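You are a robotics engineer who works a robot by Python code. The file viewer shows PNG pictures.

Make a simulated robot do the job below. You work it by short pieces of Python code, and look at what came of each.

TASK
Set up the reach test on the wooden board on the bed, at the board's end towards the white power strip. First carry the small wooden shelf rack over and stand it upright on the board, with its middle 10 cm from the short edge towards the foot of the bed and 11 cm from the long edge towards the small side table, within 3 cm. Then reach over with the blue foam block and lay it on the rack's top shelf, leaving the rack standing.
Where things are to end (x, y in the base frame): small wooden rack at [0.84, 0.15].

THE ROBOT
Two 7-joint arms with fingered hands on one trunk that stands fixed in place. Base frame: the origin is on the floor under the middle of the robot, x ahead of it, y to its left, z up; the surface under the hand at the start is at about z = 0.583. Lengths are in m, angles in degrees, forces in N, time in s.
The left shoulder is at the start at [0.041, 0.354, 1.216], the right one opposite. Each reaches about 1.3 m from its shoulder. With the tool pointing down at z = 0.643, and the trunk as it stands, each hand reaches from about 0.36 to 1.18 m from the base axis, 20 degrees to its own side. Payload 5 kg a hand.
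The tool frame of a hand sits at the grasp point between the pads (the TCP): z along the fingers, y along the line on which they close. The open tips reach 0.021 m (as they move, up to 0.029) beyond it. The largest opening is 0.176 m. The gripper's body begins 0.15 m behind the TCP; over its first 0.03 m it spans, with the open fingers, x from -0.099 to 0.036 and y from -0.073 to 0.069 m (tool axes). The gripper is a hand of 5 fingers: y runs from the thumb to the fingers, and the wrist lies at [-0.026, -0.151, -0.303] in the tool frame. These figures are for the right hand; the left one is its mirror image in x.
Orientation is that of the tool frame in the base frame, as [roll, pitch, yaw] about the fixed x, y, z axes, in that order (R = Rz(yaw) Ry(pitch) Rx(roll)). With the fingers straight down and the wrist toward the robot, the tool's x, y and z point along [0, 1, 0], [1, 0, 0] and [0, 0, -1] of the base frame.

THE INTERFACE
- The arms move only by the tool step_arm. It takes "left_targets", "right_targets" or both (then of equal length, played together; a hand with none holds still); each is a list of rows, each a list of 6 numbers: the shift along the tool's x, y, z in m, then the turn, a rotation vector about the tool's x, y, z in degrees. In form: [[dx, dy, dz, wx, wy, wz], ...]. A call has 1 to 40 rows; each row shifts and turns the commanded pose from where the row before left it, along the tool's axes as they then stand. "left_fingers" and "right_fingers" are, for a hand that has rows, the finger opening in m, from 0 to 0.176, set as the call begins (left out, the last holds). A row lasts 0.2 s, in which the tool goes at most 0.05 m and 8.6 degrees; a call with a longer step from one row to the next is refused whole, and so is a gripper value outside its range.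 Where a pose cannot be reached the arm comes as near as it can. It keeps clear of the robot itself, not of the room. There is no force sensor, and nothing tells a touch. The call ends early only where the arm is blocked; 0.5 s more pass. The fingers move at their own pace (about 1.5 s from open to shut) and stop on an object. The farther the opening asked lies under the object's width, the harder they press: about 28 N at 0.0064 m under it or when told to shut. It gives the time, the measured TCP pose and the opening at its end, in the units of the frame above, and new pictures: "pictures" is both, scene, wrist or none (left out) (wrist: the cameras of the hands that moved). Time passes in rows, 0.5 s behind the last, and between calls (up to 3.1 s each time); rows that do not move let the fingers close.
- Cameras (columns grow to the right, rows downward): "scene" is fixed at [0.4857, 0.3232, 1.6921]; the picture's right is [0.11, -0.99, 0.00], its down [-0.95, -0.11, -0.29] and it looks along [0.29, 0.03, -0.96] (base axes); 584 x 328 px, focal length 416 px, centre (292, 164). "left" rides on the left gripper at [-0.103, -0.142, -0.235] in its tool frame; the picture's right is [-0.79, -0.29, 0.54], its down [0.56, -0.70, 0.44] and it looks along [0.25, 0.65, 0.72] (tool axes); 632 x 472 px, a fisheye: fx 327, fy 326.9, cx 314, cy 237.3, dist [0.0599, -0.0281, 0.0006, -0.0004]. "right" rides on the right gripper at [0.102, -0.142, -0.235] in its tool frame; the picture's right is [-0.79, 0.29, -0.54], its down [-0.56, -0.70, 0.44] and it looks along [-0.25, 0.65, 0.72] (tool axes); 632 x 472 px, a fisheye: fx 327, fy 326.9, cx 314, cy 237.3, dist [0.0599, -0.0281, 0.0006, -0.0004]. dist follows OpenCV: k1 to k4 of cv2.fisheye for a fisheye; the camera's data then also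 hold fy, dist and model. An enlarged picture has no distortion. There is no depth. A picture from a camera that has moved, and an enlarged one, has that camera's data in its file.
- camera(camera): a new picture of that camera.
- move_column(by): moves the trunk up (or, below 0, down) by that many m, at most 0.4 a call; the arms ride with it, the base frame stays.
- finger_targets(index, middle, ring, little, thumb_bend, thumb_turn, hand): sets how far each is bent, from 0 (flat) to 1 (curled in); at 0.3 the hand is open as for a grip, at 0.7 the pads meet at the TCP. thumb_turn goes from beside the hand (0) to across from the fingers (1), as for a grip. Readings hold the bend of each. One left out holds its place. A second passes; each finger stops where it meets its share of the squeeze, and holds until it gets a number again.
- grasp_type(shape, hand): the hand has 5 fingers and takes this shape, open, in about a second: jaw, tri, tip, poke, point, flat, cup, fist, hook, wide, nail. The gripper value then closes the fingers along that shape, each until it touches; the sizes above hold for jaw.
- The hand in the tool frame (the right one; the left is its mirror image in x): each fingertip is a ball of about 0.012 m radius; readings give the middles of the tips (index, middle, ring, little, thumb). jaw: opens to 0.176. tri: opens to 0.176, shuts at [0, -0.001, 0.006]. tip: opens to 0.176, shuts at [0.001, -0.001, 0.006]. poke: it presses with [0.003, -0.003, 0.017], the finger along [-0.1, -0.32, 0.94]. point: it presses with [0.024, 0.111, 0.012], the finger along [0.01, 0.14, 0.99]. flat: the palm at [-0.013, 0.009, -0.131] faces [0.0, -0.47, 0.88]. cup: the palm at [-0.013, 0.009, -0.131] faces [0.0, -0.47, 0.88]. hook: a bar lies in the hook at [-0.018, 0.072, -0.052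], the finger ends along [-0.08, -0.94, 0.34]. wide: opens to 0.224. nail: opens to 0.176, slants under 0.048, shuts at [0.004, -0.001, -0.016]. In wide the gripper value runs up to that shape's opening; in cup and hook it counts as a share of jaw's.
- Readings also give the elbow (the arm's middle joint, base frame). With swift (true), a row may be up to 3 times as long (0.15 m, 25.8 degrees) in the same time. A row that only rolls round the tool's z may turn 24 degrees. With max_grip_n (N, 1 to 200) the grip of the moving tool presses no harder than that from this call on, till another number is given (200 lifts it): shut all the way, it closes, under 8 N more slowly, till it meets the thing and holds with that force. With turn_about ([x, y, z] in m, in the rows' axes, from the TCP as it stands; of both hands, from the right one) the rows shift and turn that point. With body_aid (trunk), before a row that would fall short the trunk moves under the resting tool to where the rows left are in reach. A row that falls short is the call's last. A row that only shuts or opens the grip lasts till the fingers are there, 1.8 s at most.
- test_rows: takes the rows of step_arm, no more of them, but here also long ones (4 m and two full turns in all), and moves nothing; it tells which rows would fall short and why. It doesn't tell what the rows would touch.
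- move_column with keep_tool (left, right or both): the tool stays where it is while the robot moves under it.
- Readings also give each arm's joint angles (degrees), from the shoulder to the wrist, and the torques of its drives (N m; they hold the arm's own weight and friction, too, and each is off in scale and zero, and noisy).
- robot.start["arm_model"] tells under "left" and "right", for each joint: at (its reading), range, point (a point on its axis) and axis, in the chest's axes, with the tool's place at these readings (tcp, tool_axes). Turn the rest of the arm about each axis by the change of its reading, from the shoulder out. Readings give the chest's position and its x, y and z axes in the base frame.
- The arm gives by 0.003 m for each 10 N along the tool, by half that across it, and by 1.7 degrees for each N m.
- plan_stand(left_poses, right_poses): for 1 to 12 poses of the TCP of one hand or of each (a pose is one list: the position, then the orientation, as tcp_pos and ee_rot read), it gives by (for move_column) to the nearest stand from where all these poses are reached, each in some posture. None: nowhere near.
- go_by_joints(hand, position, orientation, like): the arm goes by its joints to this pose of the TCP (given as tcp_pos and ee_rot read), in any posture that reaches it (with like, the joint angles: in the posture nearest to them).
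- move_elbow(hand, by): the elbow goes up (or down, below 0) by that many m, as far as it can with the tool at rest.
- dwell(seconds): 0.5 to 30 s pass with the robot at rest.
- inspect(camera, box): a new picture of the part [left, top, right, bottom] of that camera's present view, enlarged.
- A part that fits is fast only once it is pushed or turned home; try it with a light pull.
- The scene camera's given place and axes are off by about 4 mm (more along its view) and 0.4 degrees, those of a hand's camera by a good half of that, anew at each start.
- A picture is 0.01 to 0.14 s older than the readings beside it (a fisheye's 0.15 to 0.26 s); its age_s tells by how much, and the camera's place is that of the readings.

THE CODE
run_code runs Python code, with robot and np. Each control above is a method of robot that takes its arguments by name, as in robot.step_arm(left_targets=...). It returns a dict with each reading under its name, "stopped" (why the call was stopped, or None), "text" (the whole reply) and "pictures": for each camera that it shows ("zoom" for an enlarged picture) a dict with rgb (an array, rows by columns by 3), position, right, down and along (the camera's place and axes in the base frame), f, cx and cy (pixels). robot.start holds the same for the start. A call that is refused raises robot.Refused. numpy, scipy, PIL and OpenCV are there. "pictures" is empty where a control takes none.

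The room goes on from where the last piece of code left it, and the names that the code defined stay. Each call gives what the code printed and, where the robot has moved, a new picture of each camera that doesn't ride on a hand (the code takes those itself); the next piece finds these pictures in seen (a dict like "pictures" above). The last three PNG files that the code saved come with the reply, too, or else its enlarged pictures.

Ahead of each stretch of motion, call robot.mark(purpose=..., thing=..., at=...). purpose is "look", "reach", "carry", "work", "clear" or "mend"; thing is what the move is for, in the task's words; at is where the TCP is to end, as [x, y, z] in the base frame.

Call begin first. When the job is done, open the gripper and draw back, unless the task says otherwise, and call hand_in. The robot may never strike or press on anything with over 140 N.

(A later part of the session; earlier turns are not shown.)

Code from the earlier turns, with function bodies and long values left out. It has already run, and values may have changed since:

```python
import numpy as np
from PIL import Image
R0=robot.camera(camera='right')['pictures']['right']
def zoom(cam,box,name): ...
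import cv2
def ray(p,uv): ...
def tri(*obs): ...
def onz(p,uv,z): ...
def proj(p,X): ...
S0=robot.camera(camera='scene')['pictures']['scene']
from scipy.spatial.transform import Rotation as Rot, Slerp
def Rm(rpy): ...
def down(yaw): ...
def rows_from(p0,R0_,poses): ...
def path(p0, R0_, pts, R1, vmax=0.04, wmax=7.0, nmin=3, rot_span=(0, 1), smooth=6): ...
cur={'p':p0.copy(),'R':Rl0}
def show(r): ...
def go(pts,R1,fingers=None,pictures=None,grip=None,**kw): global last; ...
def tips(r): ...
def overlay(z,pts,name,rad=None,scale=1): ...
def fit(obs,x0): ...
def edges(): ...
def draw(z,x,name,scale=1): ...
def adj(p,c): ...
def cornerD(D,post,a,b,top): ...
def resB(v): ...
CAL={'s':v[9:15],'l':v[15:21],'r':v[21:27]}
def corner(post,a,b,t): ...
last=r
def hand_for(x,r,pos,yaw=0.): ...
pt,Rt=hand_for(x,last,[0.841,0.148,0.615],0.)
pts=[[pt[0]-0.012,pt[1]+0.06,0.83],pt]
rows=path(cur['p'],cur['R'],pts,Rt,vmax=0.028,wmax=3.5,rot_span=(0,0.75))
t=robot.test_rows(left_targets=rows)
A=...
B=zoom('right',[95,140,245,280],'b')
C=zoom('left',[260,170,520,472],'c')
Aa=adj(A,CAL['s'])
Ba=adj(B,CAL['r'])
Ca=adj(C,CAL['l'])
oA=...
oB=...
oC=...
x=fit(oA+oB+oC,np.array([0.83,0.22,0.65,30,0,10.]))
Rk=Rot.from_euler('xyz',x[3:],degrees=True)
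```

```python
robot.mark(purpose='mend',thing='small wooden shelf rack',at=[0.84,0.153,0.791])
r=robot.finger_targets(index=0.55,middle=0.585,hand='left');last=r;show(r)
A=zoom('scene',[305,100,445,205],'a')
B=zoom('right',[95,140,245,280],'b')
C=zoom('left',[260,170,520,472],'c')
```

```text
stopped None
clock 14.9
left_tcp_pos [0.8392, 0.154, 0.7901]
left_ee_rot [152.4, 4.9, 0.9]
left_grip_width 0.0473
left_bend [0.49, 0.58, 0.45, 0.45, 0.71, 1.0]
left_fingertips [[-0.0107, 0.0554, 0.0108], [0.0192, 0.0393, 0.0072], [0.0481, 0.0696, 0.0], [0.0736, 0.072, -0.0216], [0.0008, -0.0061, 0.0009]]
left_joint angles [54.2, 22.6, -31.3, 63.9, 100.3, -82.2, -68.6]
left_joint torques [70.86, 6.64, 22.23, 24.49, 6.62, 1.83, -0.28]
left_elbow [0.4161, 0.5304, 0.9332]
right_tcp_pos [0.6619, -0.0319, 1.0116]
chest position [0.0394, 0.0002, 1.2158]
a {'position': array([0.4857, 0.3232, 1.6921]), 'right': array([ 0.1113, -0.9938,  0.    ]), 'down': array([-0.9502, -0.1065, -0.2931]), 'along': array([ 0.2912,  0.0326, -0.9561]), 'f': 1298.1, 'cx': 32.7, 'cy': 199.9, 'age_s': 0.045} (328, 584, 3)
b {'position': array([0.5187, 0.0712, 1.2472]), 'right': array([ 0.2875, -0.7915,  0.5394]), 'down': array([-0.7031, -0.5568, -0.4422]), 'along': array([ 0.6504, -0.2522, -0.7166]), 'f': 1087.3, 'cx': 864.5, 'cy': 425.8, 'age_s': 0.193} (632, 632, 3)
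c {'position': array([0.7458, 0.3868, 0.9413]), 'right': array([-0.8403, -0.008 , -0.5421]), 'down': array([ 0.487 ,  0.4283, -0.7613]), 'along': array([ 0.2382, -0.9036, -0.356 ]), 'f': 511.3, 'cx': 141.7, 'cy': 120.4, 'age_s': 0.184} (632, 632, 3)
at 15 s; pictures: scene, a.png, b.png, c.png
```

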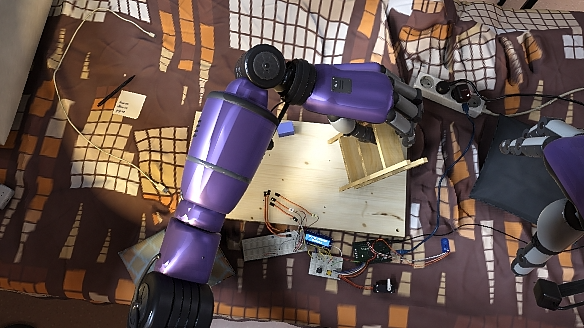

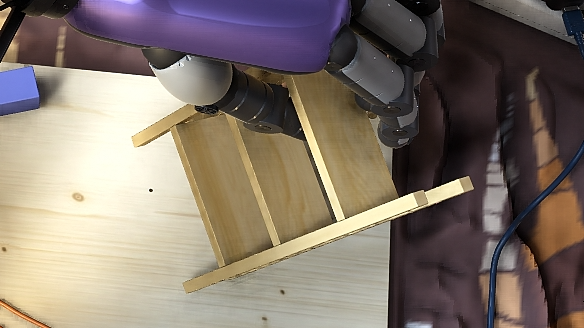

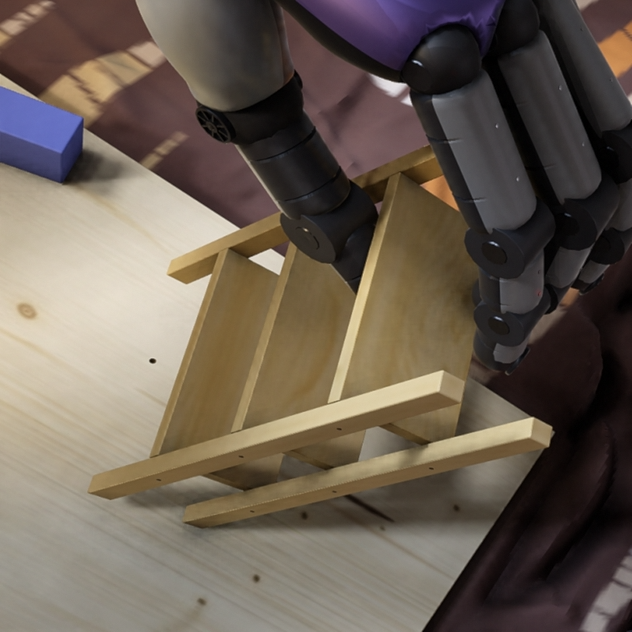

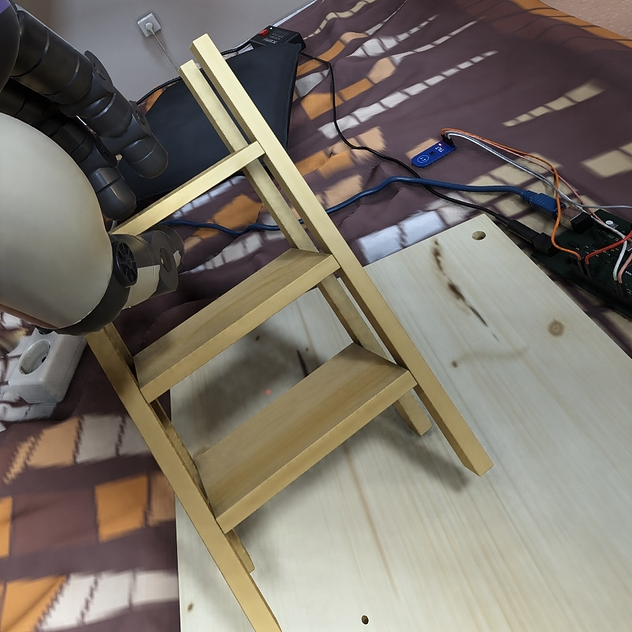

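```python
Aa=adj(A,CAL['s']);Ba=adj(B,CAL['r']);Ca=adj(C,CAL['l'])
oA=[(Aa,corner(*k),u) for k,u in [(('NL',1,1,1),(413,193)),(('NL',1,-1,1),(423,190)),(('NL',-1,-1,1),(427,204)),(('NL',-1,1,1),(417,207)),(('NR',1,1,1),(460,179)),(('NR',1,-1,1),(469,176)),(('NR',-1,-1,1),(474,188)),(('NR',-1,1,1),(464,192)),(('NL',1,1,0),(182,283)),(('NL',-1,1,0),(186,293)),(('FL',1,1,0),(131,136)),(('FL',-1,1,0),(134,147))]]
oB=[(Ba,corner(*k),u) for k,u in [(('NL',1,1,1),(443,370)),(('NL',1,-1,1),(465,381)),(('NL',-1,-1,1),(461,402)),(('NL',-1,1,1),(439,391)),(('NR',1,1,1),(533,417)),(('NR',1,-1,1),(552,427)),(('NR',-1,-1,1),(549,447)),(('NR',-1,1,1),(530,437)),(('NL',1,1,0),(92,477)),(('NL',-1,1,0),(87,492)),(('NL',-1,-1,0),(110,500)),(('NR',1,1,0),(186,507)),(('NR',-1,1,0),(182,521)),(('NR',-1,-1,0),(202,528)),(('FL',1,1,0),(171,261)),(('FL',-1,1,0),(166,273)),(('FL',-1,-1,0),(186,283))]]
oC=[(Ca,corner(*k),u) for k,u in [(('NL',1,1,1),(192,41)),(('NL',-1,1,1),(207,33)),(('NL',1,1,0),(479,477)),(('NL',-1,1,0),(494,465)),(('NR',1,1,0),(420,436)),(('NR',-1,1,0),(432,427)),(('FR',-1,1,0),(255,570))]]
x=fit(oA+oB+oC,x);xa=fit(oA,x);xb=fit(oB,x);xbc=fit(oB+oC,x)
def report(x):
    Rk=Rot.from_euler('xyz',x[3:],degrees=True)
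    print('tips in rack frame',Rk.inv().apply(tips(last)-x[:3]))
    for po in ('NL','NR','FL','FR'): print(po,x[:3]+Rk.apply(corner(po,0,0,0)), 'low',min((x[:3]+Rk.apply(corner(po,a,b,0)))[2] for a in(-1,1) for b in (-1,1)).round(4))
    print('com',x[:3]+Rk.apply([0,0,0.13]),'left edge',x[:3]+Rk.apply([0,0.03,0.195]),'right edge',x[:3]+Rk.apply([0,-0.03,0.195]))
report(xbc);report(xa);print(tips(last))
draw(Ba,xbc,'b.png');draw(Ca,xbc,'c.png')
```

```text
pose [ 0.8177  0.2276  0.6187 27.0267 -7.7135 22.8615] rms mm 2.4988927360801934
pose [ 0.8158  0.2292  0.6214 27.6351 -8.717  24.9728] rms mm 0.4627333620235403
pose [ 0.8197  0.2282  0.6134 26.8305 -7.1822 21.9732] rms mm 0.33100772901704556
pose [ 0.8192  0.2273  0.6158 26.575  -7.3062 21.9995] rms mm 0.8008403782781198
tips in rack frame [[-0.0124 -0.0227  0.2287]
 [ 0.0196 -0.0238  0.217 ]
 [ 0.0417 -0.0464  0.2453]
 [ 0.072  -0.0422  0.2592]
 [ 0.0151  0.0126  0.1839]]
NL [0.749  0.2225 0.6182] low 0.6151
NR [0.7679 0.183  0.5965] low 0.5934
FL [0.8705 0.2716 0.635 ] low 0.6319
FR [0.8894 0.2321 0.6133] low 0.6102
com [0.8273 0.1679 0.7311] left edge [0.8197 0.1624 0.8021] right edge [0.843  0.1139 0.7755]
tips in rack frame [[-0.0124 -0.0215  0.2254]
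 [ 0.0195 -0.0247  0.2138]
 [ 0.0403 -0.0479  0.2427]
 [ 0.0707 -0.045   0.2565]
 [ 0.0171  0.0109  0.1797]]
NL [0.7459 0.2205 0.6226] low 0.6193
NR [0.7673 0.1827 0.6002] low 0.5969
FL [0.8643 0.2756 0.6427] low 0.6393
FR [0.8857 0.2378 0.6202] low 0.6169
com [0.8254 0.1671 0.7353] left edge [0.8171 0.1593 0.806 ] right edge [0.8434 0.1129 0.7784]
[[0.8308 0.0998 0.8071]
 [0.8599 0.1162 0.8002]
 [0.8908 0.0931 0.8181]
 [0.9179 0.1014 0.8361]
 [0.8396 0.159  0.7864]]
at 15 s; pictures: b.png, c.png
```

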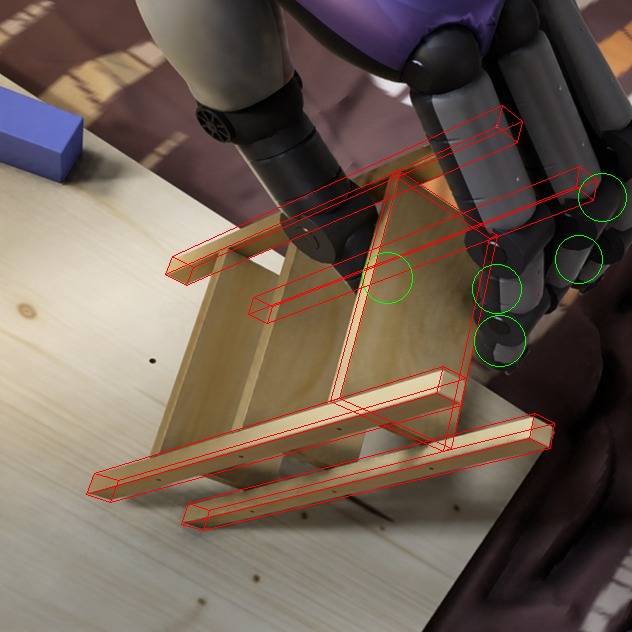

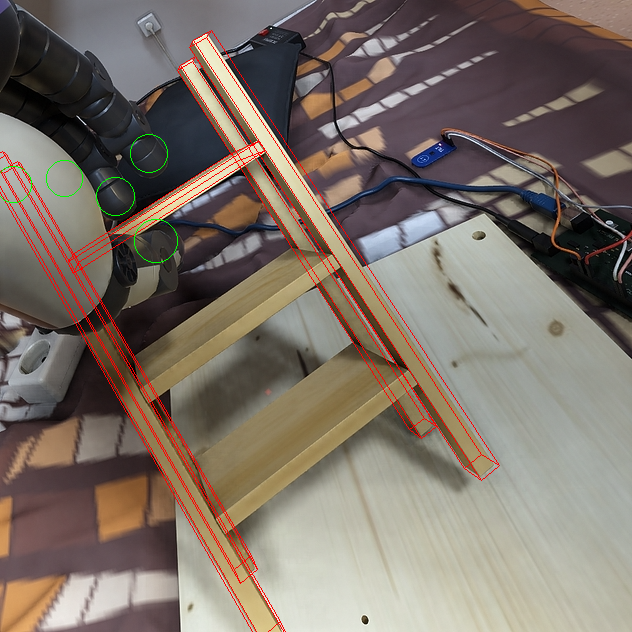

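```python
def pivot_rows(r,piv_tool,piv_pts,R1,n,ease=True):
    p0=np.array(r['left_tcp_pos']);R0_=Rm(r['left_ee_rot']);piv_tool=np.array(piv_tool)
    P=np.array([p0+R0_.apply(piv_tool)]+[np.array(q,float) for q in piv_pts])
    sl=Slerp([0,1],Rot.concatenate([R0_,R1]));poses=[]
    for t in np.arange(1,n+1)/n:
        u=t*t*(3-2*t) if ease else t
        Q=P.copy()
        while len(Q)>1: Q=(1-u)*Q[:-1]+u*Q[1:]
        R=sl(float(u));poses.append((Q[0]-R.apply(piv_tool),R))
    return rows_from(p0,R0_,poses),poses[-1]
th=np.array(last['left_fingertips'][4]);print(tips(last)[4])
R1_=Rm([124,2,1])
rows,endp=pivot_rows(last,th,[[0.838,0.157,0.812],[0.82,0.125,0.809]],R1_,13)
print(endp[0]);t=robot.test_rows(left_targets=rows);print(t['text'])
if 'every row is in reach' in t['text']:
    robot.mark(purpose='mend',thing='small wooden shelf rack',at=[float(a) for a in endp[0]])
    r=robot.step_arm(left_targets=rows);last=r;show(r)
    A=zoom('scene',[305,100,445,205],'a')
    B=zoom('right',[95,140,245,280],'b')
    C=zoom('left',[230,130,540,472],'c')
```

```text
[0.8396 0.159  0.7864]
[0.8194 0.1223 0.8146]
every row is in reach
left fingertips at the last pose, as now bent (base frame): [[0.812, 0.085, 0.853], [0.84, 0.095, 0.842], [0.871, 0.085, 0.869], [0.897, 0.102, 0.883], [0.82, 0.126, 0.803]]
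stopped None
clock 18.3
left_tcp_pos [0.8199, 0.1217, 0.8147]
left_ee_rot [123.8, 2.1, 0.9]
left_grip_width 0.0445
left_bend [0.55, 0.58, 0.45, 0.45, 0.69, 1.0]
left_fingertips [[-0.0108, 0.0456, 0.0072], [0.0192, 0.0393, 0.0072], [0.0481, 0.0696, 0.0], [0.0736, 0.072, -0.0216], [0.0023, -0.0136, 0.0038]]
left_joint angles [43.5, 17.0, -17.3, 60.1, 116.5, -83.0, -84.1]
left_joint torques [66.63, 7.04, 16.1, 28.67, 7.65, 0.47, -0.23]
left_elbow [0.3656, 0.4867, 0.8615]
right_tcp_pos [0.6619, -0.0321, 1.0116]
chest position [0.0394, 0.0001, 1.2158]
a {'position': array([0.4857, 0.3232, 1.6921]), 'right': array([ 0.1113, -0.9938,  0.    ]), 'down': array([-0.9502, -0.1065, -0.2931]), 'along': array([ 0.2912,  0.0326, -0.9561]), 'f': 1298.1, 'cx': 32.7, 'cy': 199.9, 'age_s': 0.034} (328, 584, 3)
b {'position': array([0.5187, 0.0713, 1.2472]), 'right': array([ 0.2875, -0.7915,  0.5394]), 'down': array([-0.7031, -0.5569, -0.4423]), 'along': array([ 0.6505, -0.2521, -0.7166]), 'f': 1087.3, 'cx': 864.5, 'cy': 425.8, 'age_s': 0.215} (632, 632, 3)
c {'position': array([0.7139, 0.3952, 0.8304]), 'right': array([-0.8058, -0.2999, -0.5107]), 'down': array([ 0.5261,  0.0334, -0.8497]), 'along': array([ 0.2719, -0.9534,  0.1308]), 'f': 439.2, 'cx': 163.6, 'cy': 174.1, 'age_s': 0.173} (632, 632, 3)
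at 18 s; pictures: scene, a.png, b.png, c.png
```

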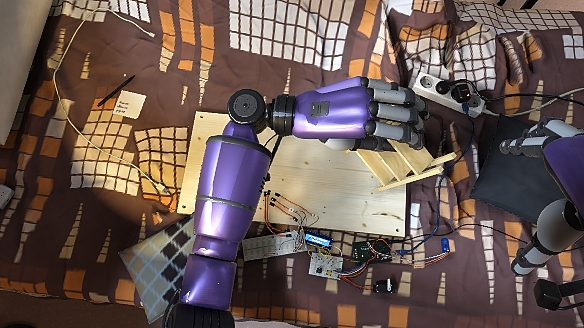

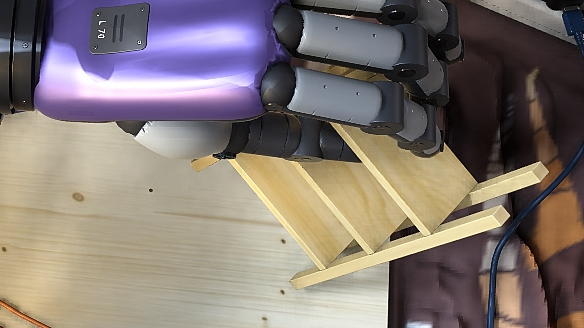

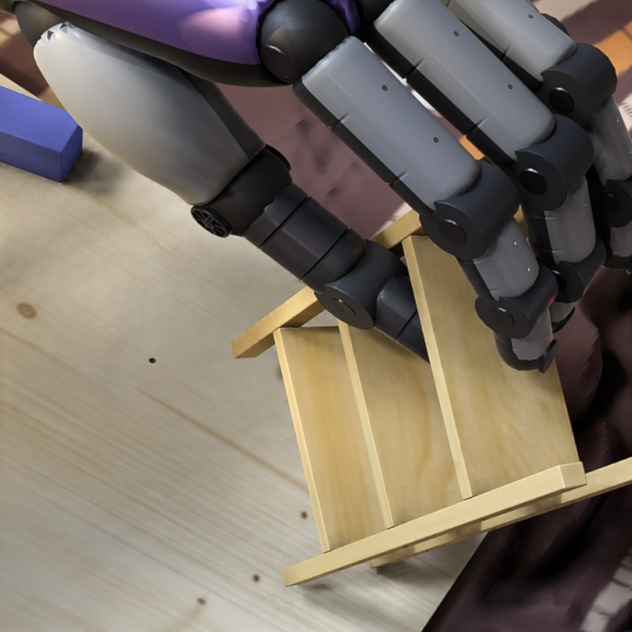

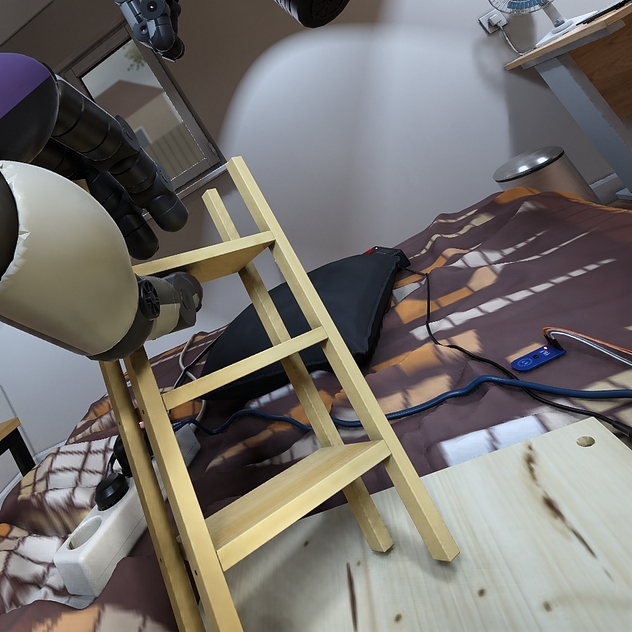

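```python
Aa=adj(A,CAL['s']);Ba=adj(B,CAL['r']);Ca=adj(C,CAL['l'])
oA=[(Aa,corner(*k),u) for k,u in [(('NL',1,1,1),(494,209)),(('NL',1,-1,1),(503,205)),(('NL',-1,-1,1),(510,217)),(('NL',-1,1,1),(502,221)),(('NR',1,1,1),(533,165)),(('NR',1,-1,1),(541,162)),(('NR',-1,-1,1),(549,173)),(('NR',-1,1,1),(541,177)),(('NL',1,1,0),(289,281)),(('NL',-1,1,0),(297,290)),(('FL',1,1,0),(190,162)),(('FL',-1,1,0),(197,171))]]
oB=[(Ba,corner(*k),u) for k,u in [(('NL',1,1,1),(559,464)),(('NL',1,-1,1),(582,461)),(('NL',-1,-1,1),(587,484)),(('NL',-1,1,1),(564,487)),(('NL',1,1,0),(282,569)),(('NL',-1,1,0),(285,585)),(('NR',-1,1,0),(372,567)),(('FL',1,1,0),(230,343)),(('FL',-1,1,0),(233,358))]]
oC=[(Ca,corner(*k),u) for k,u in [(('NL',1,1,1),(226,162)),(('NL',-1,1,1),(241,156)),(('NR',1,1,1),(201,194)),(('NR',-1,1,1),(215,188)),(('NL',1,1,0),(449,561)),(('NL',-1,1,0),(460,551)),(('NR',1,1,0),(384,552)),(('NR',-1,1,0),(393,543))]]
x=fit(oA+oB+oC,x);xa=fit(oA,x);xb=fit(oB,x);xbc=fit(oB+oC,x)
report(xbc);report(xa);print(tips(last))
draw(Ba,xbc,'b.png');draw(Ca,xbc,'c.png')
C2=zoom('left',[290,220,400,350],'c2')
```

```text
pose [  0.826    0.1568   0.6168  11.2925 -14.4559  48.239 ] rms mm 1.9275808563174104
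pose [  0.8261   0.16     0.6169  12.5349 -15.1726  47.6515] rms mm 1.7023698366804467
pose [  0.8265   0.1559   0.6128  10.8872 -14.0486  48.5462] rms mm 0.36162570515148673
pose [  0.8261   0.1555   0.615   10.5639 -14.0494  48.9589] rms mm 1.0831426296675064
tips in rack frame [[-0.0007  0.0134  0.243 ]
 [ 0.0196 -0.0082  0.2352]
 [ 0.038  -0.0328  0.2646]
 [ 0.07   -0.0399  0.2714]
 [ 0.0208  0.0185  0.1864]]
NL [0.7652 0.1222 0.6034] low 0.6012
NR [0.8028 0.0922 0.5947] low 0.5925
FL [0.8493 0.2188 0.6354] low 0.6333
FR [0.887  0.1889 0.6267] low 0.6246
com [0.8237 0.1165 0.739 ] left edge [0.7994 0.1153 0.8063] right edge [0.8456 0.0786 0.7957]
tips in rack frame [[ 0.001   0.0173  0.2422]
 [ 0.0215 -0.0042  0.2345]
 [ 0.041  -0.0276  0.2641]
 [ 0.0733 -0.0339  0.2705]
 [ 0.0212  0.0212  0.185 ]]
NL [0.7646 0.1279 0.6047] low 0.6023
NR [0.8018 0.0978 0.5945] low 0.5921
FL [0.8505 0.2222 0.6393] low 0.6369
FR [0.8877 0.1921 0.6291] low 0.6267
com [0.8246 0.1164 0.7394] left edge [0.8011 0.1131 0.8069] right edge [0.8466 0.0762 0.7943]
[[0.8108 0.0902 0.849 ]
 [0.8406 0.0942 0.8426]
 [0.8707 0.0838 0.8707]
 [0.8964 0.1008 0.8838]
 [0.8216 0.1261 0.8012]]
c2 {'position': array([0.7139, 0.3952, 0.8304]), 'right': array([-0.8058, -0.2999, -0.5107]), 'down': array([ 0.5261,  0.0334, -0.8497]), 'along': array([ 0.2719, -0.9534,  0.1308]), 'f': 1511.3, 'cx': 163.6, 'cy': 81.5, 'age_s': 0.173} (632, 632, 3)
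at 18 s; pictures: b.png, c.png, c2.png
```

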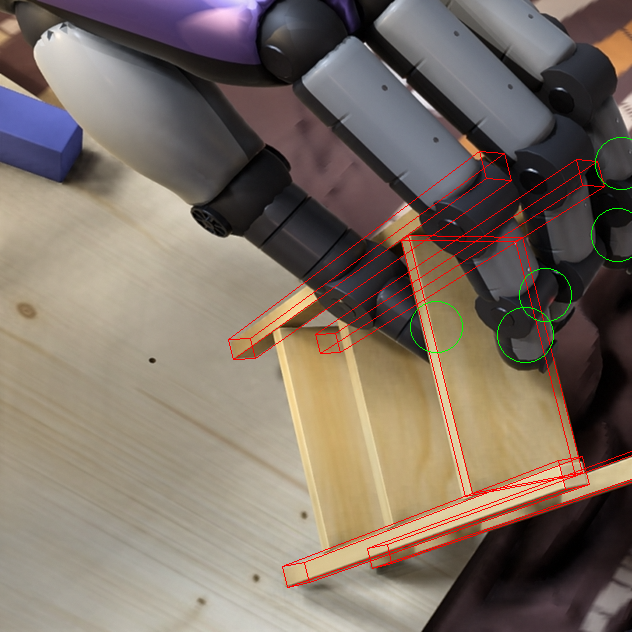

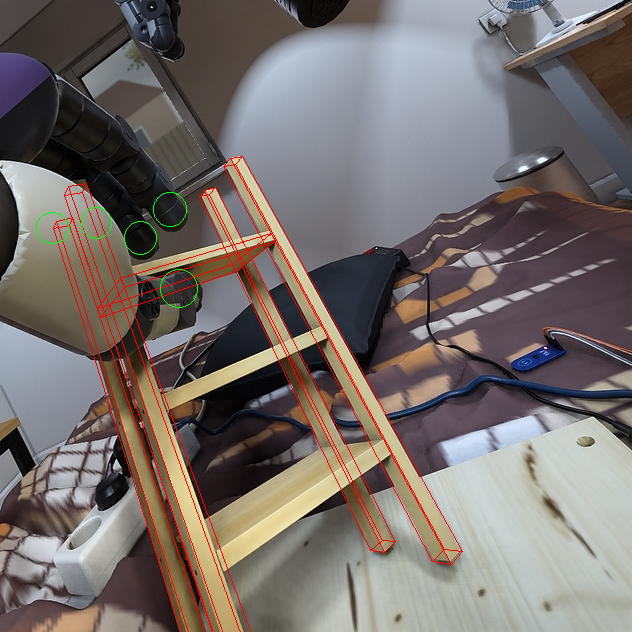

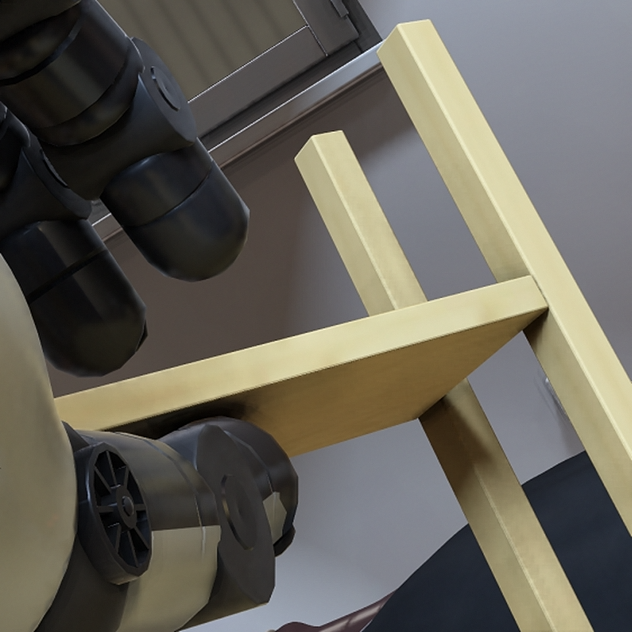

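```python
robot.mark(purpose='carry',thing='small wooden shelf rack',at=[0.85,0.168,0.785])
r=robot.finger_targets(index=0.17,middle=0.17,ring=0.17,little=0.15,hand='left');last=r;show(r);print(tips(r))
A=zoom('scene',[305,100,460,215],'a')
B=zoom('right',[105,150,255,290],'b')
C=zoom('left',[230,130,540,472],'c')
```

```text
stopped None
clock 19.8
left_tcp_pos [0.82, 0.122, 0.8151]
left_ee_rot [123.9, 2.1, 0.9]
left_grip_width 0.0757
left_bend [0.4, 0.43, 0.31, 0.38, 0.69, 1.0]
left_fingertips [[-0.0116, 0.0765, 0.0076], [0.0186, 0.0701, 0.0116], [0.0504, 0.099, -0.0028], [0.0759, 0.0851, -0.0256], [0.0011, -0.0137, 0.0022]]
left_joint angles [43.6, 17.0, -17.3, 60.2, 116.4, -83.0, -84.1]
left_joint torques [66.07, 6.37, 15.69, 28.28, 7.46, 0.43, -0.29]
left_elbow [0.3679, 0.4914, 0.8612]
right_tcp_pos [0.6619, -0.0319, 1.0116]
chest position [0.0394, 0.0003, 1.2158]
[[0.8113 0.0729 0.8747]
 [0.8412 0.0736 0.8661]
 [0.8743 0.07   0.8969]
 [0.8994 0.097  0.8972]
 [0.8205 0.1278 0.8025]]
a {'position': array([0.4857, 0.3232, 1.6921]), 'right': array([ 0.1113, -0.9938,  0.    ]), 'down': array([-0.9502, -0.1065, -0.2931]), 'along': array([ 0.2912,  0.0326, -0.9561]), 'f': 1185.2, 'cx': 33.9, 'cy': 182.5, 'age_s': 0.028} (328, 584, 3)
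b {'position': array([0.5186, 0.0712, 1.2472]), 'right': array([ 0.2875, -0.7915,  0.5394]), 'down': array([-0.7031, -0.5568, -0.4422]), 'along': array([ 0.6504, -0.2522, -0.7166]), 'f': 1127.1, 'cx': 837.3, 'cy': 386.9, 'age_s': 0.203} (632, 632, 3)
c {'position': array([0.7138, 0.3952, 0.8303]), 'right': array([-0.8058, -0.3   , -0.5108]), 'down': array([ 0.5261,  0.0334, -0.8497]), 'along': array([ 0.2719, -0.9533,  0.1309]), 'f': 439.2, 'cx': 163.6, 'cy': 174.1, 'age_s': 0.179} (632, 632, 3)
at 21 s; pictures: scene, a.png, b.png, c.png
```

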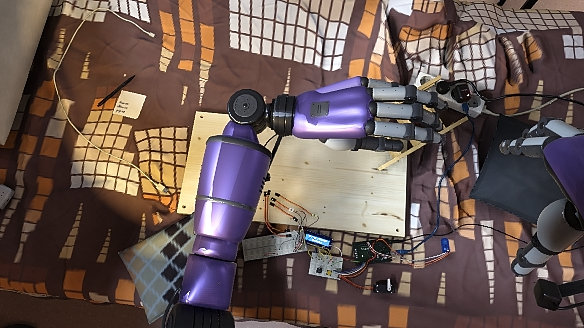

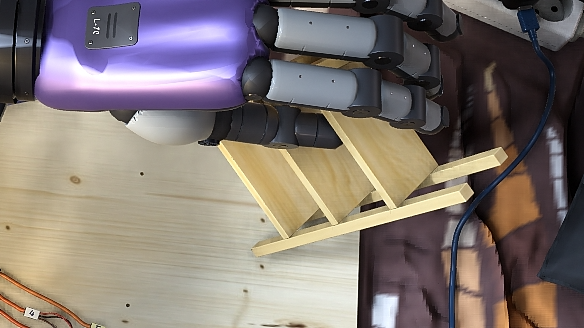

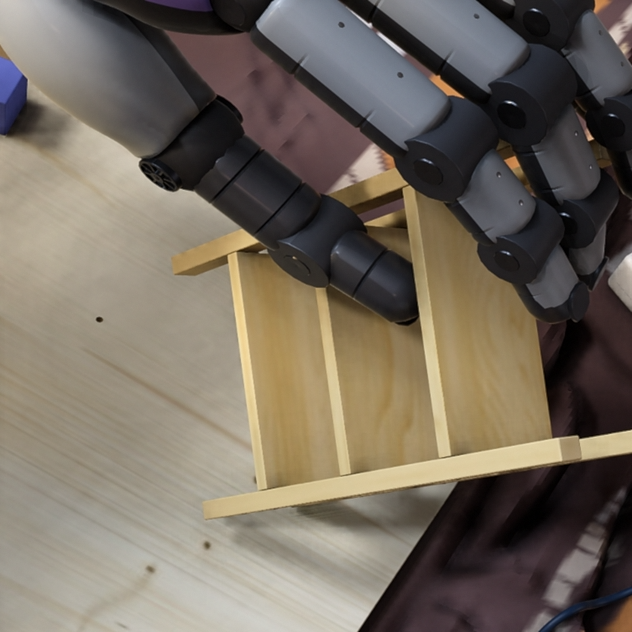

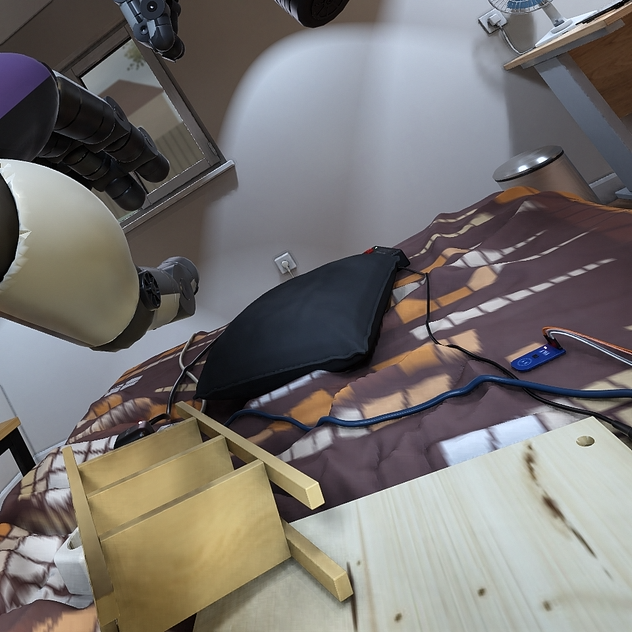

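```python
A=zoom('scene',[360,55,520,200],'a')
R1=robot.camera(camera='right')['pictures']['right'];Image.fromarray(R1['rgb']).save('r.png')
L1=robot.camera(camera='left')['pictures']['left'];Image.fromarray(L1['rgb']).save('l.png')
```

```text
a {'position': array([0.4857, 0.3232, 1.6921]), 'right': array([ 0.1113, -0.9938,  0.    ]), 'down': array([-0.9502, -0.1065, -0.2931]), 'along': array([ 0.2912,  0.0326, -0.9561]), 'f': 940.0, 'cx': -42.8, 'cy': 246.6, 'age_s': 0.039} (328, 584, 3)
at 21 s; pictures: a.png, r.png, l.png
```

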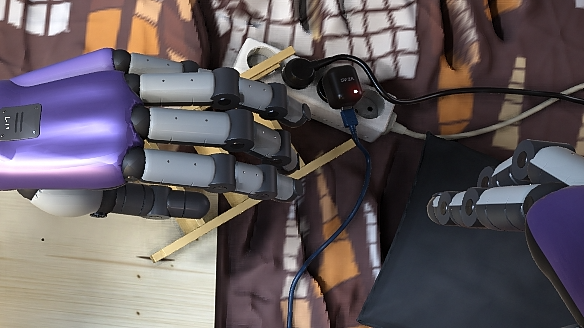

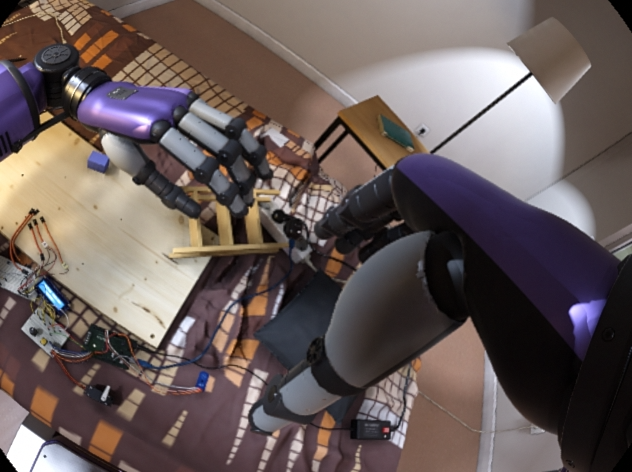

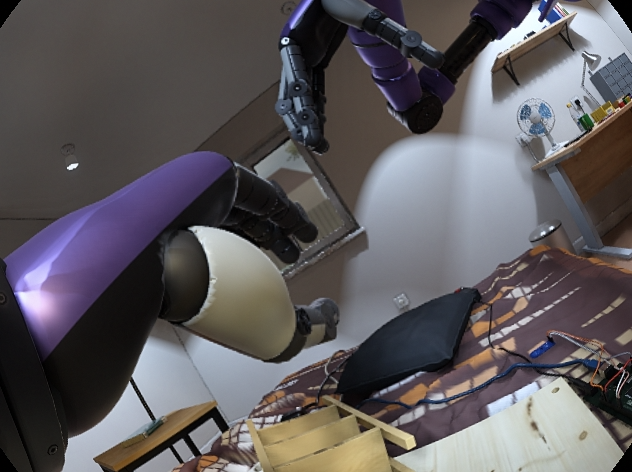

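```python
S1=robot.camera(camera='scene')['pictures']['scene']
s0=robot.start['pictures']['scene']['rgb']
im=np.vstack([cv2.resize(s0[55:135,395:515],None,fx=5,fy=5,interpolation=cv2.INTER_CUBIC),cv2.resize(S1['rgb'][55:135,395:515],None,fx=5,fy=5,interpolation=cv2.INTER_CUBIC)])
Image.fromarray(im).save('cmp.png')
B=zoom('right',[160,160,320,290],'b')
C=zoom('left',[225,370,435,472],'c')
```

```text
b {'position': array([0.5187, 0.0712, 1.2472]), 'right': array([ 0.2875, -0.7915,  0.5394]), 'down': array([-0.7032, -0.5568, -0.4422]), 'along': array([ 0.6504, -0.2522, -0.7166]), 'f': 1192.8, 'cx': 609.4, 'cy': 365.4, 'age_s': 0.221} (632, 632, 3)
c {'position': array([0.7138, 0.3952, 0.8303]), 'right': array([-0.8058, -0.3   , -0.5108]), 'down': array([ 0.5261,  0.0334, -0.8497]), 'along': array([ 0.2719, -0.9533,  0.1309]), 'f': 801.0, 'cx': 264.0, 'cy': -211.7, 'age_s': 0.179} (632, 632, 3)
at 21 s; pictures: cmp.png, b.png, c.png
```

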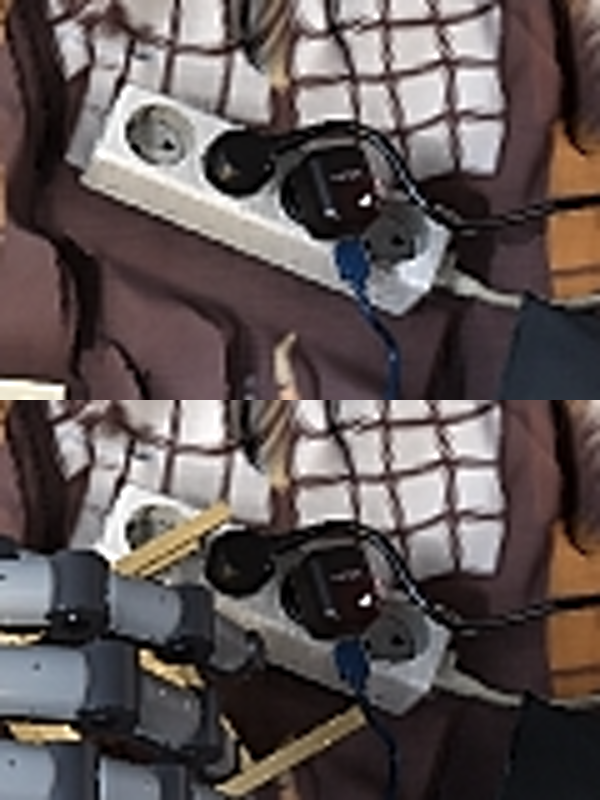

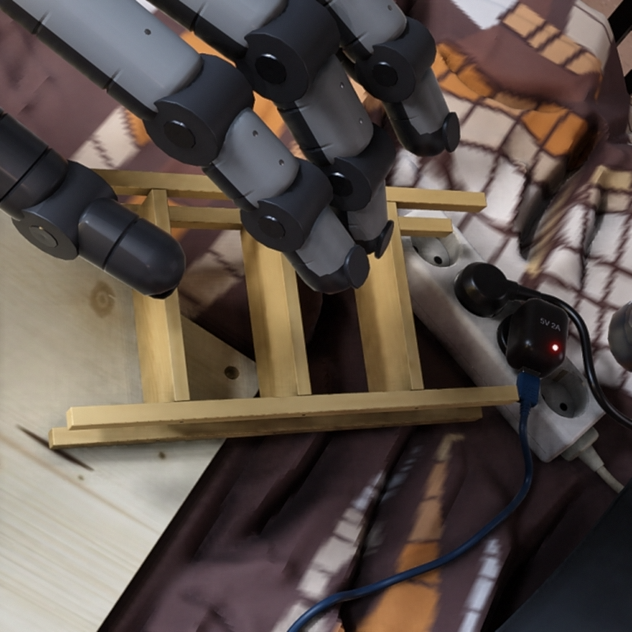

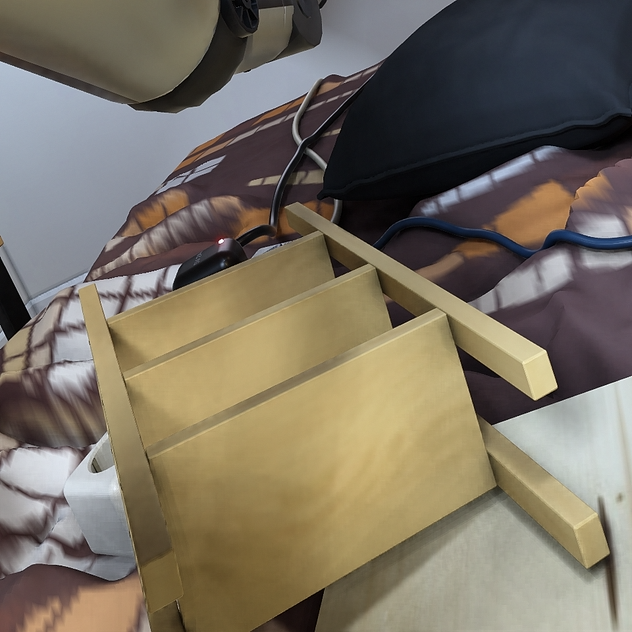

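```python
Aa=adj(A,CAL['s']);Ba=adj(B,CAL['r']);Ca=adj(C,CAL['l'])
oA=[(Aa,corner(*k),u) for k,u in [(('NL',1,1,0),(151,256)),(('NL',-1,1,0),(156,262)),(('NL',1,1,1),(351,139)),(('NL',-1,1,1),(356,145)),(('FL',1,1,1),(291,46)),(('FL',-1,1,1),(296,52))]]
oB=[(Ba,corner(*k),u) for k,u in [(('NL',1,1,0),(67,408)),(('NL',-1,1,0),(69,422)),(('NL',-1,-1,0),(73,431)),(('NR',1,1,0),(49,432)),(('NR',-1,1,0),(50,443)),(('NL',1,1,1),(517,386)),(('NL',-1,1,1),(519,398)),(('FL',1,1,1),(484,192)),(('FL',-1,1,1),(486,206)),(('FR',1,1,1),(451,219)),(('FR',-1,1,1),(452,231))]]
oC=[(Ca,corner(*k),u) for k,u in [(('NL',1,1,0),(524,362)),(('NL',-1,1,0),(545,349)),(('NL',-1,-1,0),(557,386)),(('NL',1,-1,0),(535,400)),(('NR',1,1,0),(574,527)),(('NR',-1,1,0),(597,514)),(('NR',-1,-1,0),(608,553)),(('NR',1,-1,0),(586,568)),(('NL',1,1,1),(284,208)),(('NL',-1,1,1),(299,202)),(('FL',1,1,1),(79,289)),(('FL',-1,1,1),(94,283))]]
x=fit(oA+oB+oC,np.array([0.86,0.14,0.62,85,0,36.]));xb=fit(oB,x);xc=fit(oC,x)
Rk=Rot.from_euler('xyz',x[3:],degrees=True);print(Rk.as_matrix())
for po in ('NL','NR','FL','FR'): print(po,x[:3]+Rk.apply(corner(po,0,0,0)),x[:3]+Rk.apply(corner(po,0,0,1)))
def on_plane_y(p,uv,x,yv):
    R=Rot.from_euler('xyz',x[3:],degrees=True);o,d=ray(p,uv);o=R.inv().apply(o-x[:3]);d=R.inv().apply(d);return o+d*(yv-o[1])/d[1]
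for uv in [(177,400),(189,400),(299,395),(311,395),(413,389),(424,389),(153,191),(165,191),(386,203),(396,203)]: print(uv,on_plane_y(Ba,uv,x,0.03))
draw(Ba,x,'b.png');draw(Ca,x,'c.png')
xF=x.copy()
```

```text
pose [  0.8674   0.1671   0.6475  88.4006 -12.5843  38.2286] rms mm 4.0271495237530255
pose [  0.8694   0.1648   0.641   88.4857 -10.7478  40.1211] rms mm 1.1040250620280059
pose [  0.8716   0.1595   0.6461  88.9202 -15.6201  38.864 ] rms mm 0.1858553578533652
[[ 0.7667 -0.1884  0.6138]
 [ 0.6039 -0.1128 -0.789 ]
 [ 0.2179  0.9756  0.0272]]
NL [0.8121 0.1244 0.6569] [ 0.9759 -0.0861  0.6642]
NR [0.8213 0.13   0.6092] [ 0.9851 -0.0806  0.6165]
FL [0.9134 0.2042 0.6857] [ 1.0772 -0.0063  0.693 ]
FR [0.9226 0.2097 0.638 ] [ 1.0864 -0.0008  0.6453]
(177, 400) [-0.06    0.03    0.0574]
(189, 400) [-0.0601  0.03    0.0636]
(299, 395) [-0.0583  0.03    0.1245]
(311, 395) [-0.0585  0.03    0.1315]
(413, 389) [-0.0558  0.03    0.1952]
(424, 389) [-0.0559  0.03    0.2024]
(153, 191) [0.0568 0.03   0.0524]
(165, 191) [0.0574 0.03   0.0588]
(386, 203) [0.0613 0.03   0.1907]
(396, 203) [0.0618 0.03   0.1974]
at 21 s; pictures: b.png, c.png
```

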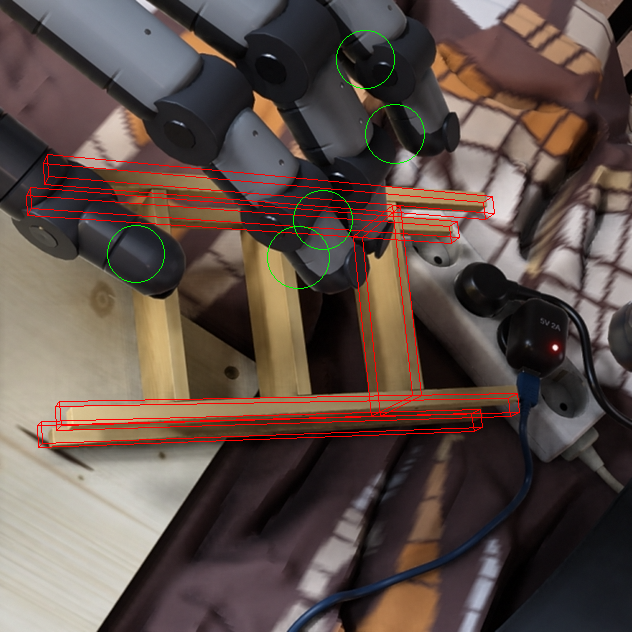

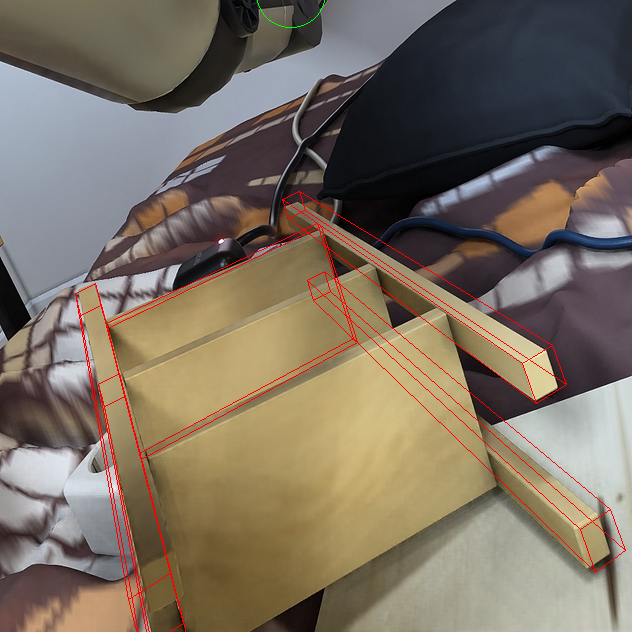

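```python
r=robot.dwell(seconds=1.5);last=r;show(r)
A=zoom('scene',[360,55,520,200],'a')
B=zoom('right',[160,160,320,290],'b')
C=zoom('left',[225,370,435,472],'c')
```

```text
stopped None
clock 22.1
left_tcp_pos [0.8199, 0.122, 0.8149]
left_ee_rot [123.9, 2.1, 0.9]
left_grip_width 0.1281
left_bend [0.18, 0.18, 0.18, 0.31, 0.7, 1.0]
left_fingertips [[-0.0141, 0.1289, -0.0073], [0.0189, 0.1382, -0.0011], [0.0516, 0.1311, -0.0113], [0.0782, 0.095, -0.031], [0.001, -0.0114, 0.004]]
left_joint angles [43.5, 17.0, -17.3, 60.2, 116.4, -83.0, -84.1]
left_joint torques [65.4, 6.44, 15.61, 28.42, 7.46, 0.45, -0.18]
left_elbow [0.369, 0.4938, 0.861]
right_tcp_pos [0.6619, -0.0319, 1.0116]
chest position [0.0394, 0.0002, 1.2158]
a {'position': array([0.4857, 0.3232, 1.6921]), 'right': array([ 0.1113, -0.9938,  0.    ]), 'down': array([-0.9502, -0.1065, -0.2931]), 'along': array([ 0.2912,  0.0326, -0.9561]), 'f': 940.0, 'cx': -42.8, 'cy': 246.6, 'age_s': 0.043} (328, 584, 3)
b {'position': array([0.5187, 0.0712, 1.2472]), 'right': array([ 0.2875, -0.7915,  0.5394]), 'down': array([-0.7031, -0.5568, -0.4422]), 'along': array([ 0.6504, -0.2522, -0.7166]), 'f': 1192.8, 'cx': 609.4, 'cy': 365.4, 'age_s': 0.192} (632, 632, 3)
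c {'position': array([0.7138, 0.3952, 0.8303]), 'right': array([-0.8058, -0.3   , -0.5108]), 'down': array([ 0.5261,  0.0335, -0.8497]), 'along': array([ 0.272 , -0.9533,  0.1308]), 'f': 801.0, 'cx': 264.0, 'cy': -211.7, 'age_s': 0.183} (632, 632, 3)
at 22 s; pictures: scene, a.png, b.png, c.png
```

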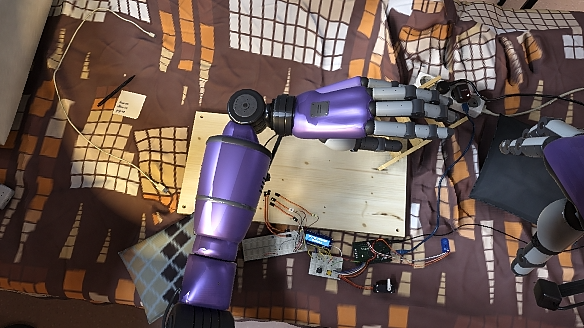

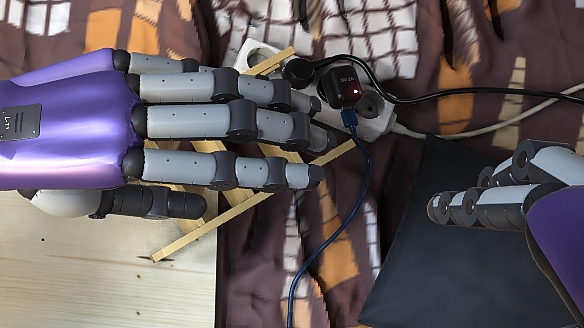

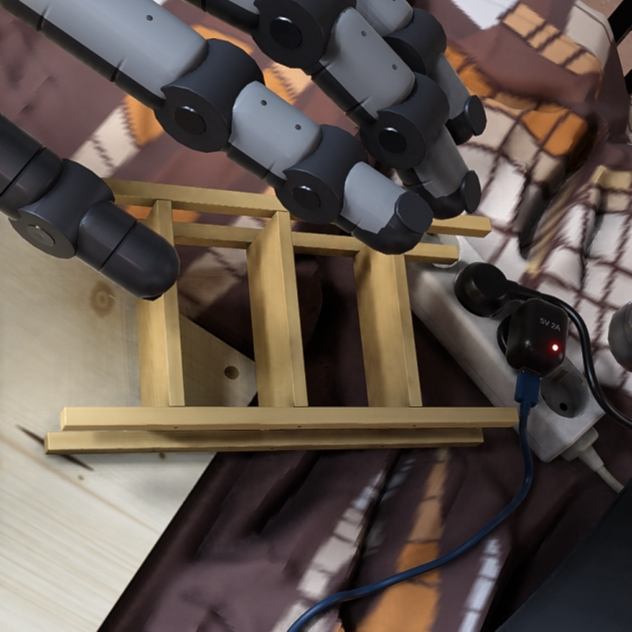

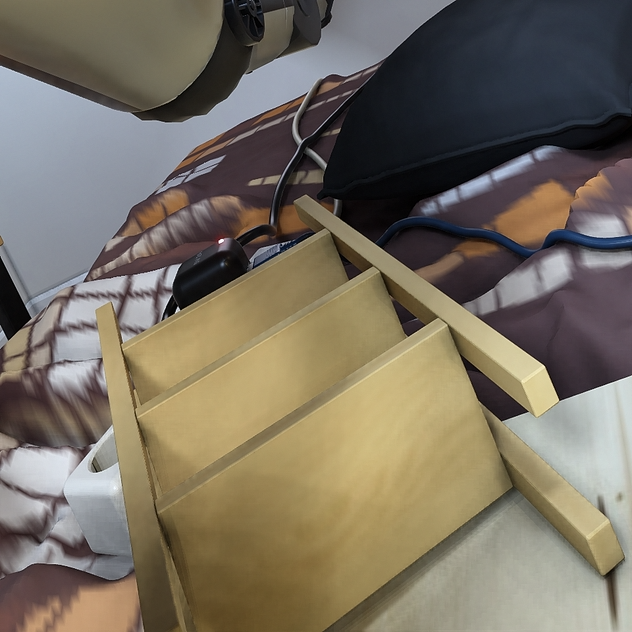

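```python
Aa=adj(A,CAL['s']);Ba=adj(B,CAL['r']);Ca=adj(C,CAL['l'])
oA=[(Aa,corner(*k),u) for k,u in [(('NL',1,1,0),(151,256)),(('NL',-1,1,0),(156,262)),(('NL',1,1,1),(351,139)),(('NL',-1,1,1),(356,145)),(('FL',1,1,1),(291,46)),(('FL',-1,1,1),(296,52))]]
oB=[(Ba,corner(*k),u) for k,u in [(('NL',1,1,0),(61,407)),(('NL',-1,1,0),(62,422)),(('NL',-1,-1,0),(65,429)),(('NR',1,1,0),(44,433)),(('NR',-1,1,0),(45,446)),(('NR',-1,-1,0),(48,454)),(('NL',1,1,1),(517,408)),(('NL',-1,1,1),(519,421)),(('NR',-1,1,1),(483,437)),(('FL',1,1,1),(489,217)),(('FL',-1,1,1),(490,230)),(('FR',1,1,1),(457,246)),(('FR',-1,1,1),(458,258))]]
oC=[(Ca,corner(*k),u) for k,u in [(('NL',1,1,0),(523,383)),(('NL',-1,1,0),(544,366)),(('NL',-1,-1,0),(559,400)),(('NL',1,-1,0),(538,417)),(('NR',1,1,0),(588,538)),(('NR',-1,1,0),(610,521)),(('NR',-1,-1,0),(625,557)),(('NR',1,-1,0),(603,575)),(('NL',1,1,1),(293,202)),(('NL',-1,1,1),(306,195)),(('FL',1,1,1),(96,310)),(('FL',-1,1,1),(111,302))]]
x=fit(oA+oB+oC,x);xb=fit(oB,x);xc=fit(oC,x)
Rk=Rot.from_euler('xyz',x[3:],degrees=True);print(Rk.as_matrix())
for po in ('NL','NR','FL','FR'): print(po,x[:3]+Rk.apply(corner(po,0,0,0)),x[:3]+Rk.apply(corner(po,0,0,1)))
for uv in [(171,405),(183,405),(295,406),(307,406),(410,407),(421,407),(159,201),(171,201),(278,211),(289,212)]: print(uv,on_plane_y(Ba,uv,x,0.03))
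xF=x.copy()
draw(Ba,x,'b.png')
# heights round about
S0a=adj(S0,CAL['s']);R0a=adj(R0,CAL['r'])
print('charger led',tri((Aa,(356.5,91)),(Ba,(554.5,347.5))))
print('plug',tri((Aa,(298,72)),(Ba,(480,286))))
print('usb',tri((Aa,(349,116)),(Ba,(528,388))))
print('strip corner',tri((Aa,(396,113)),(Ba,(604,415))))
```

```text
pose [ 0.8705  0.1653  0.6369 87.9696 -7.6151 36.2499] rms mm 2.514086967595333
pose [ 0.8749  0.1641  0.6288 87.7771 -8.0935 36.5263] rms mm 1.048911632510296
pose [ 0.8737  0.1602  0.6345 88.2089 -8.2425 36.5779] rms mm 0.18281631670223936
[[ 0.7993 -0.1278  0.5871]
 [ 0.5861 -0.0497 -0.8087]
 [ 0.1325  0.9906  0.0351]]
NL [0.8146 0.1253 0.6523] [ 0.9713 -0.0905  0.6617]
NR [0.8208 0.1278 0.6039] [ 0.9775 -0.088   0.6133]
FL [0.9202 0.2028 0.6698] [ 1.0769 -0.013   0.6792]
FR [0.9264 0.2052 0.6214] [ 1.0831 -0.0106  0.6308]
(171, 405) [-0.0619  0.03    0.0547]
(183, 405) [-0.0618  0.03    0.0609]
(295, 406) [-0.062   0.03    0.1223]
(307, 406) [-0.062   0.03    0.1293]
(410, 407) [-0.0622  0.03    0.1926]
(421, 407) [-0.0622  0.03    0.1997]
(159, 201) [0.0574 0.03   0.055 ]
(171, 201) [0.0582 0.03   0.0615]
(278, 211) [0.0586 0.03   0.1228]
(289, 212) [0.0586 0.03   0.1294]
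charger led (array([ 1.0418, -0.0977,  0.6588]), [0.0017, 0.0017])
plug (array([ 1.0781, -0.0388,  0.626 ]), [0.0017, 0.0017])
usb (array([ 1.0223, -0.1001,  0.6307]), [0.0012, 0.0012])
strip corner (array([ 1.0224, -0.1495,  0.6516]), [0.0003, 0.0003])
at 22 s; pictures: b.png
```

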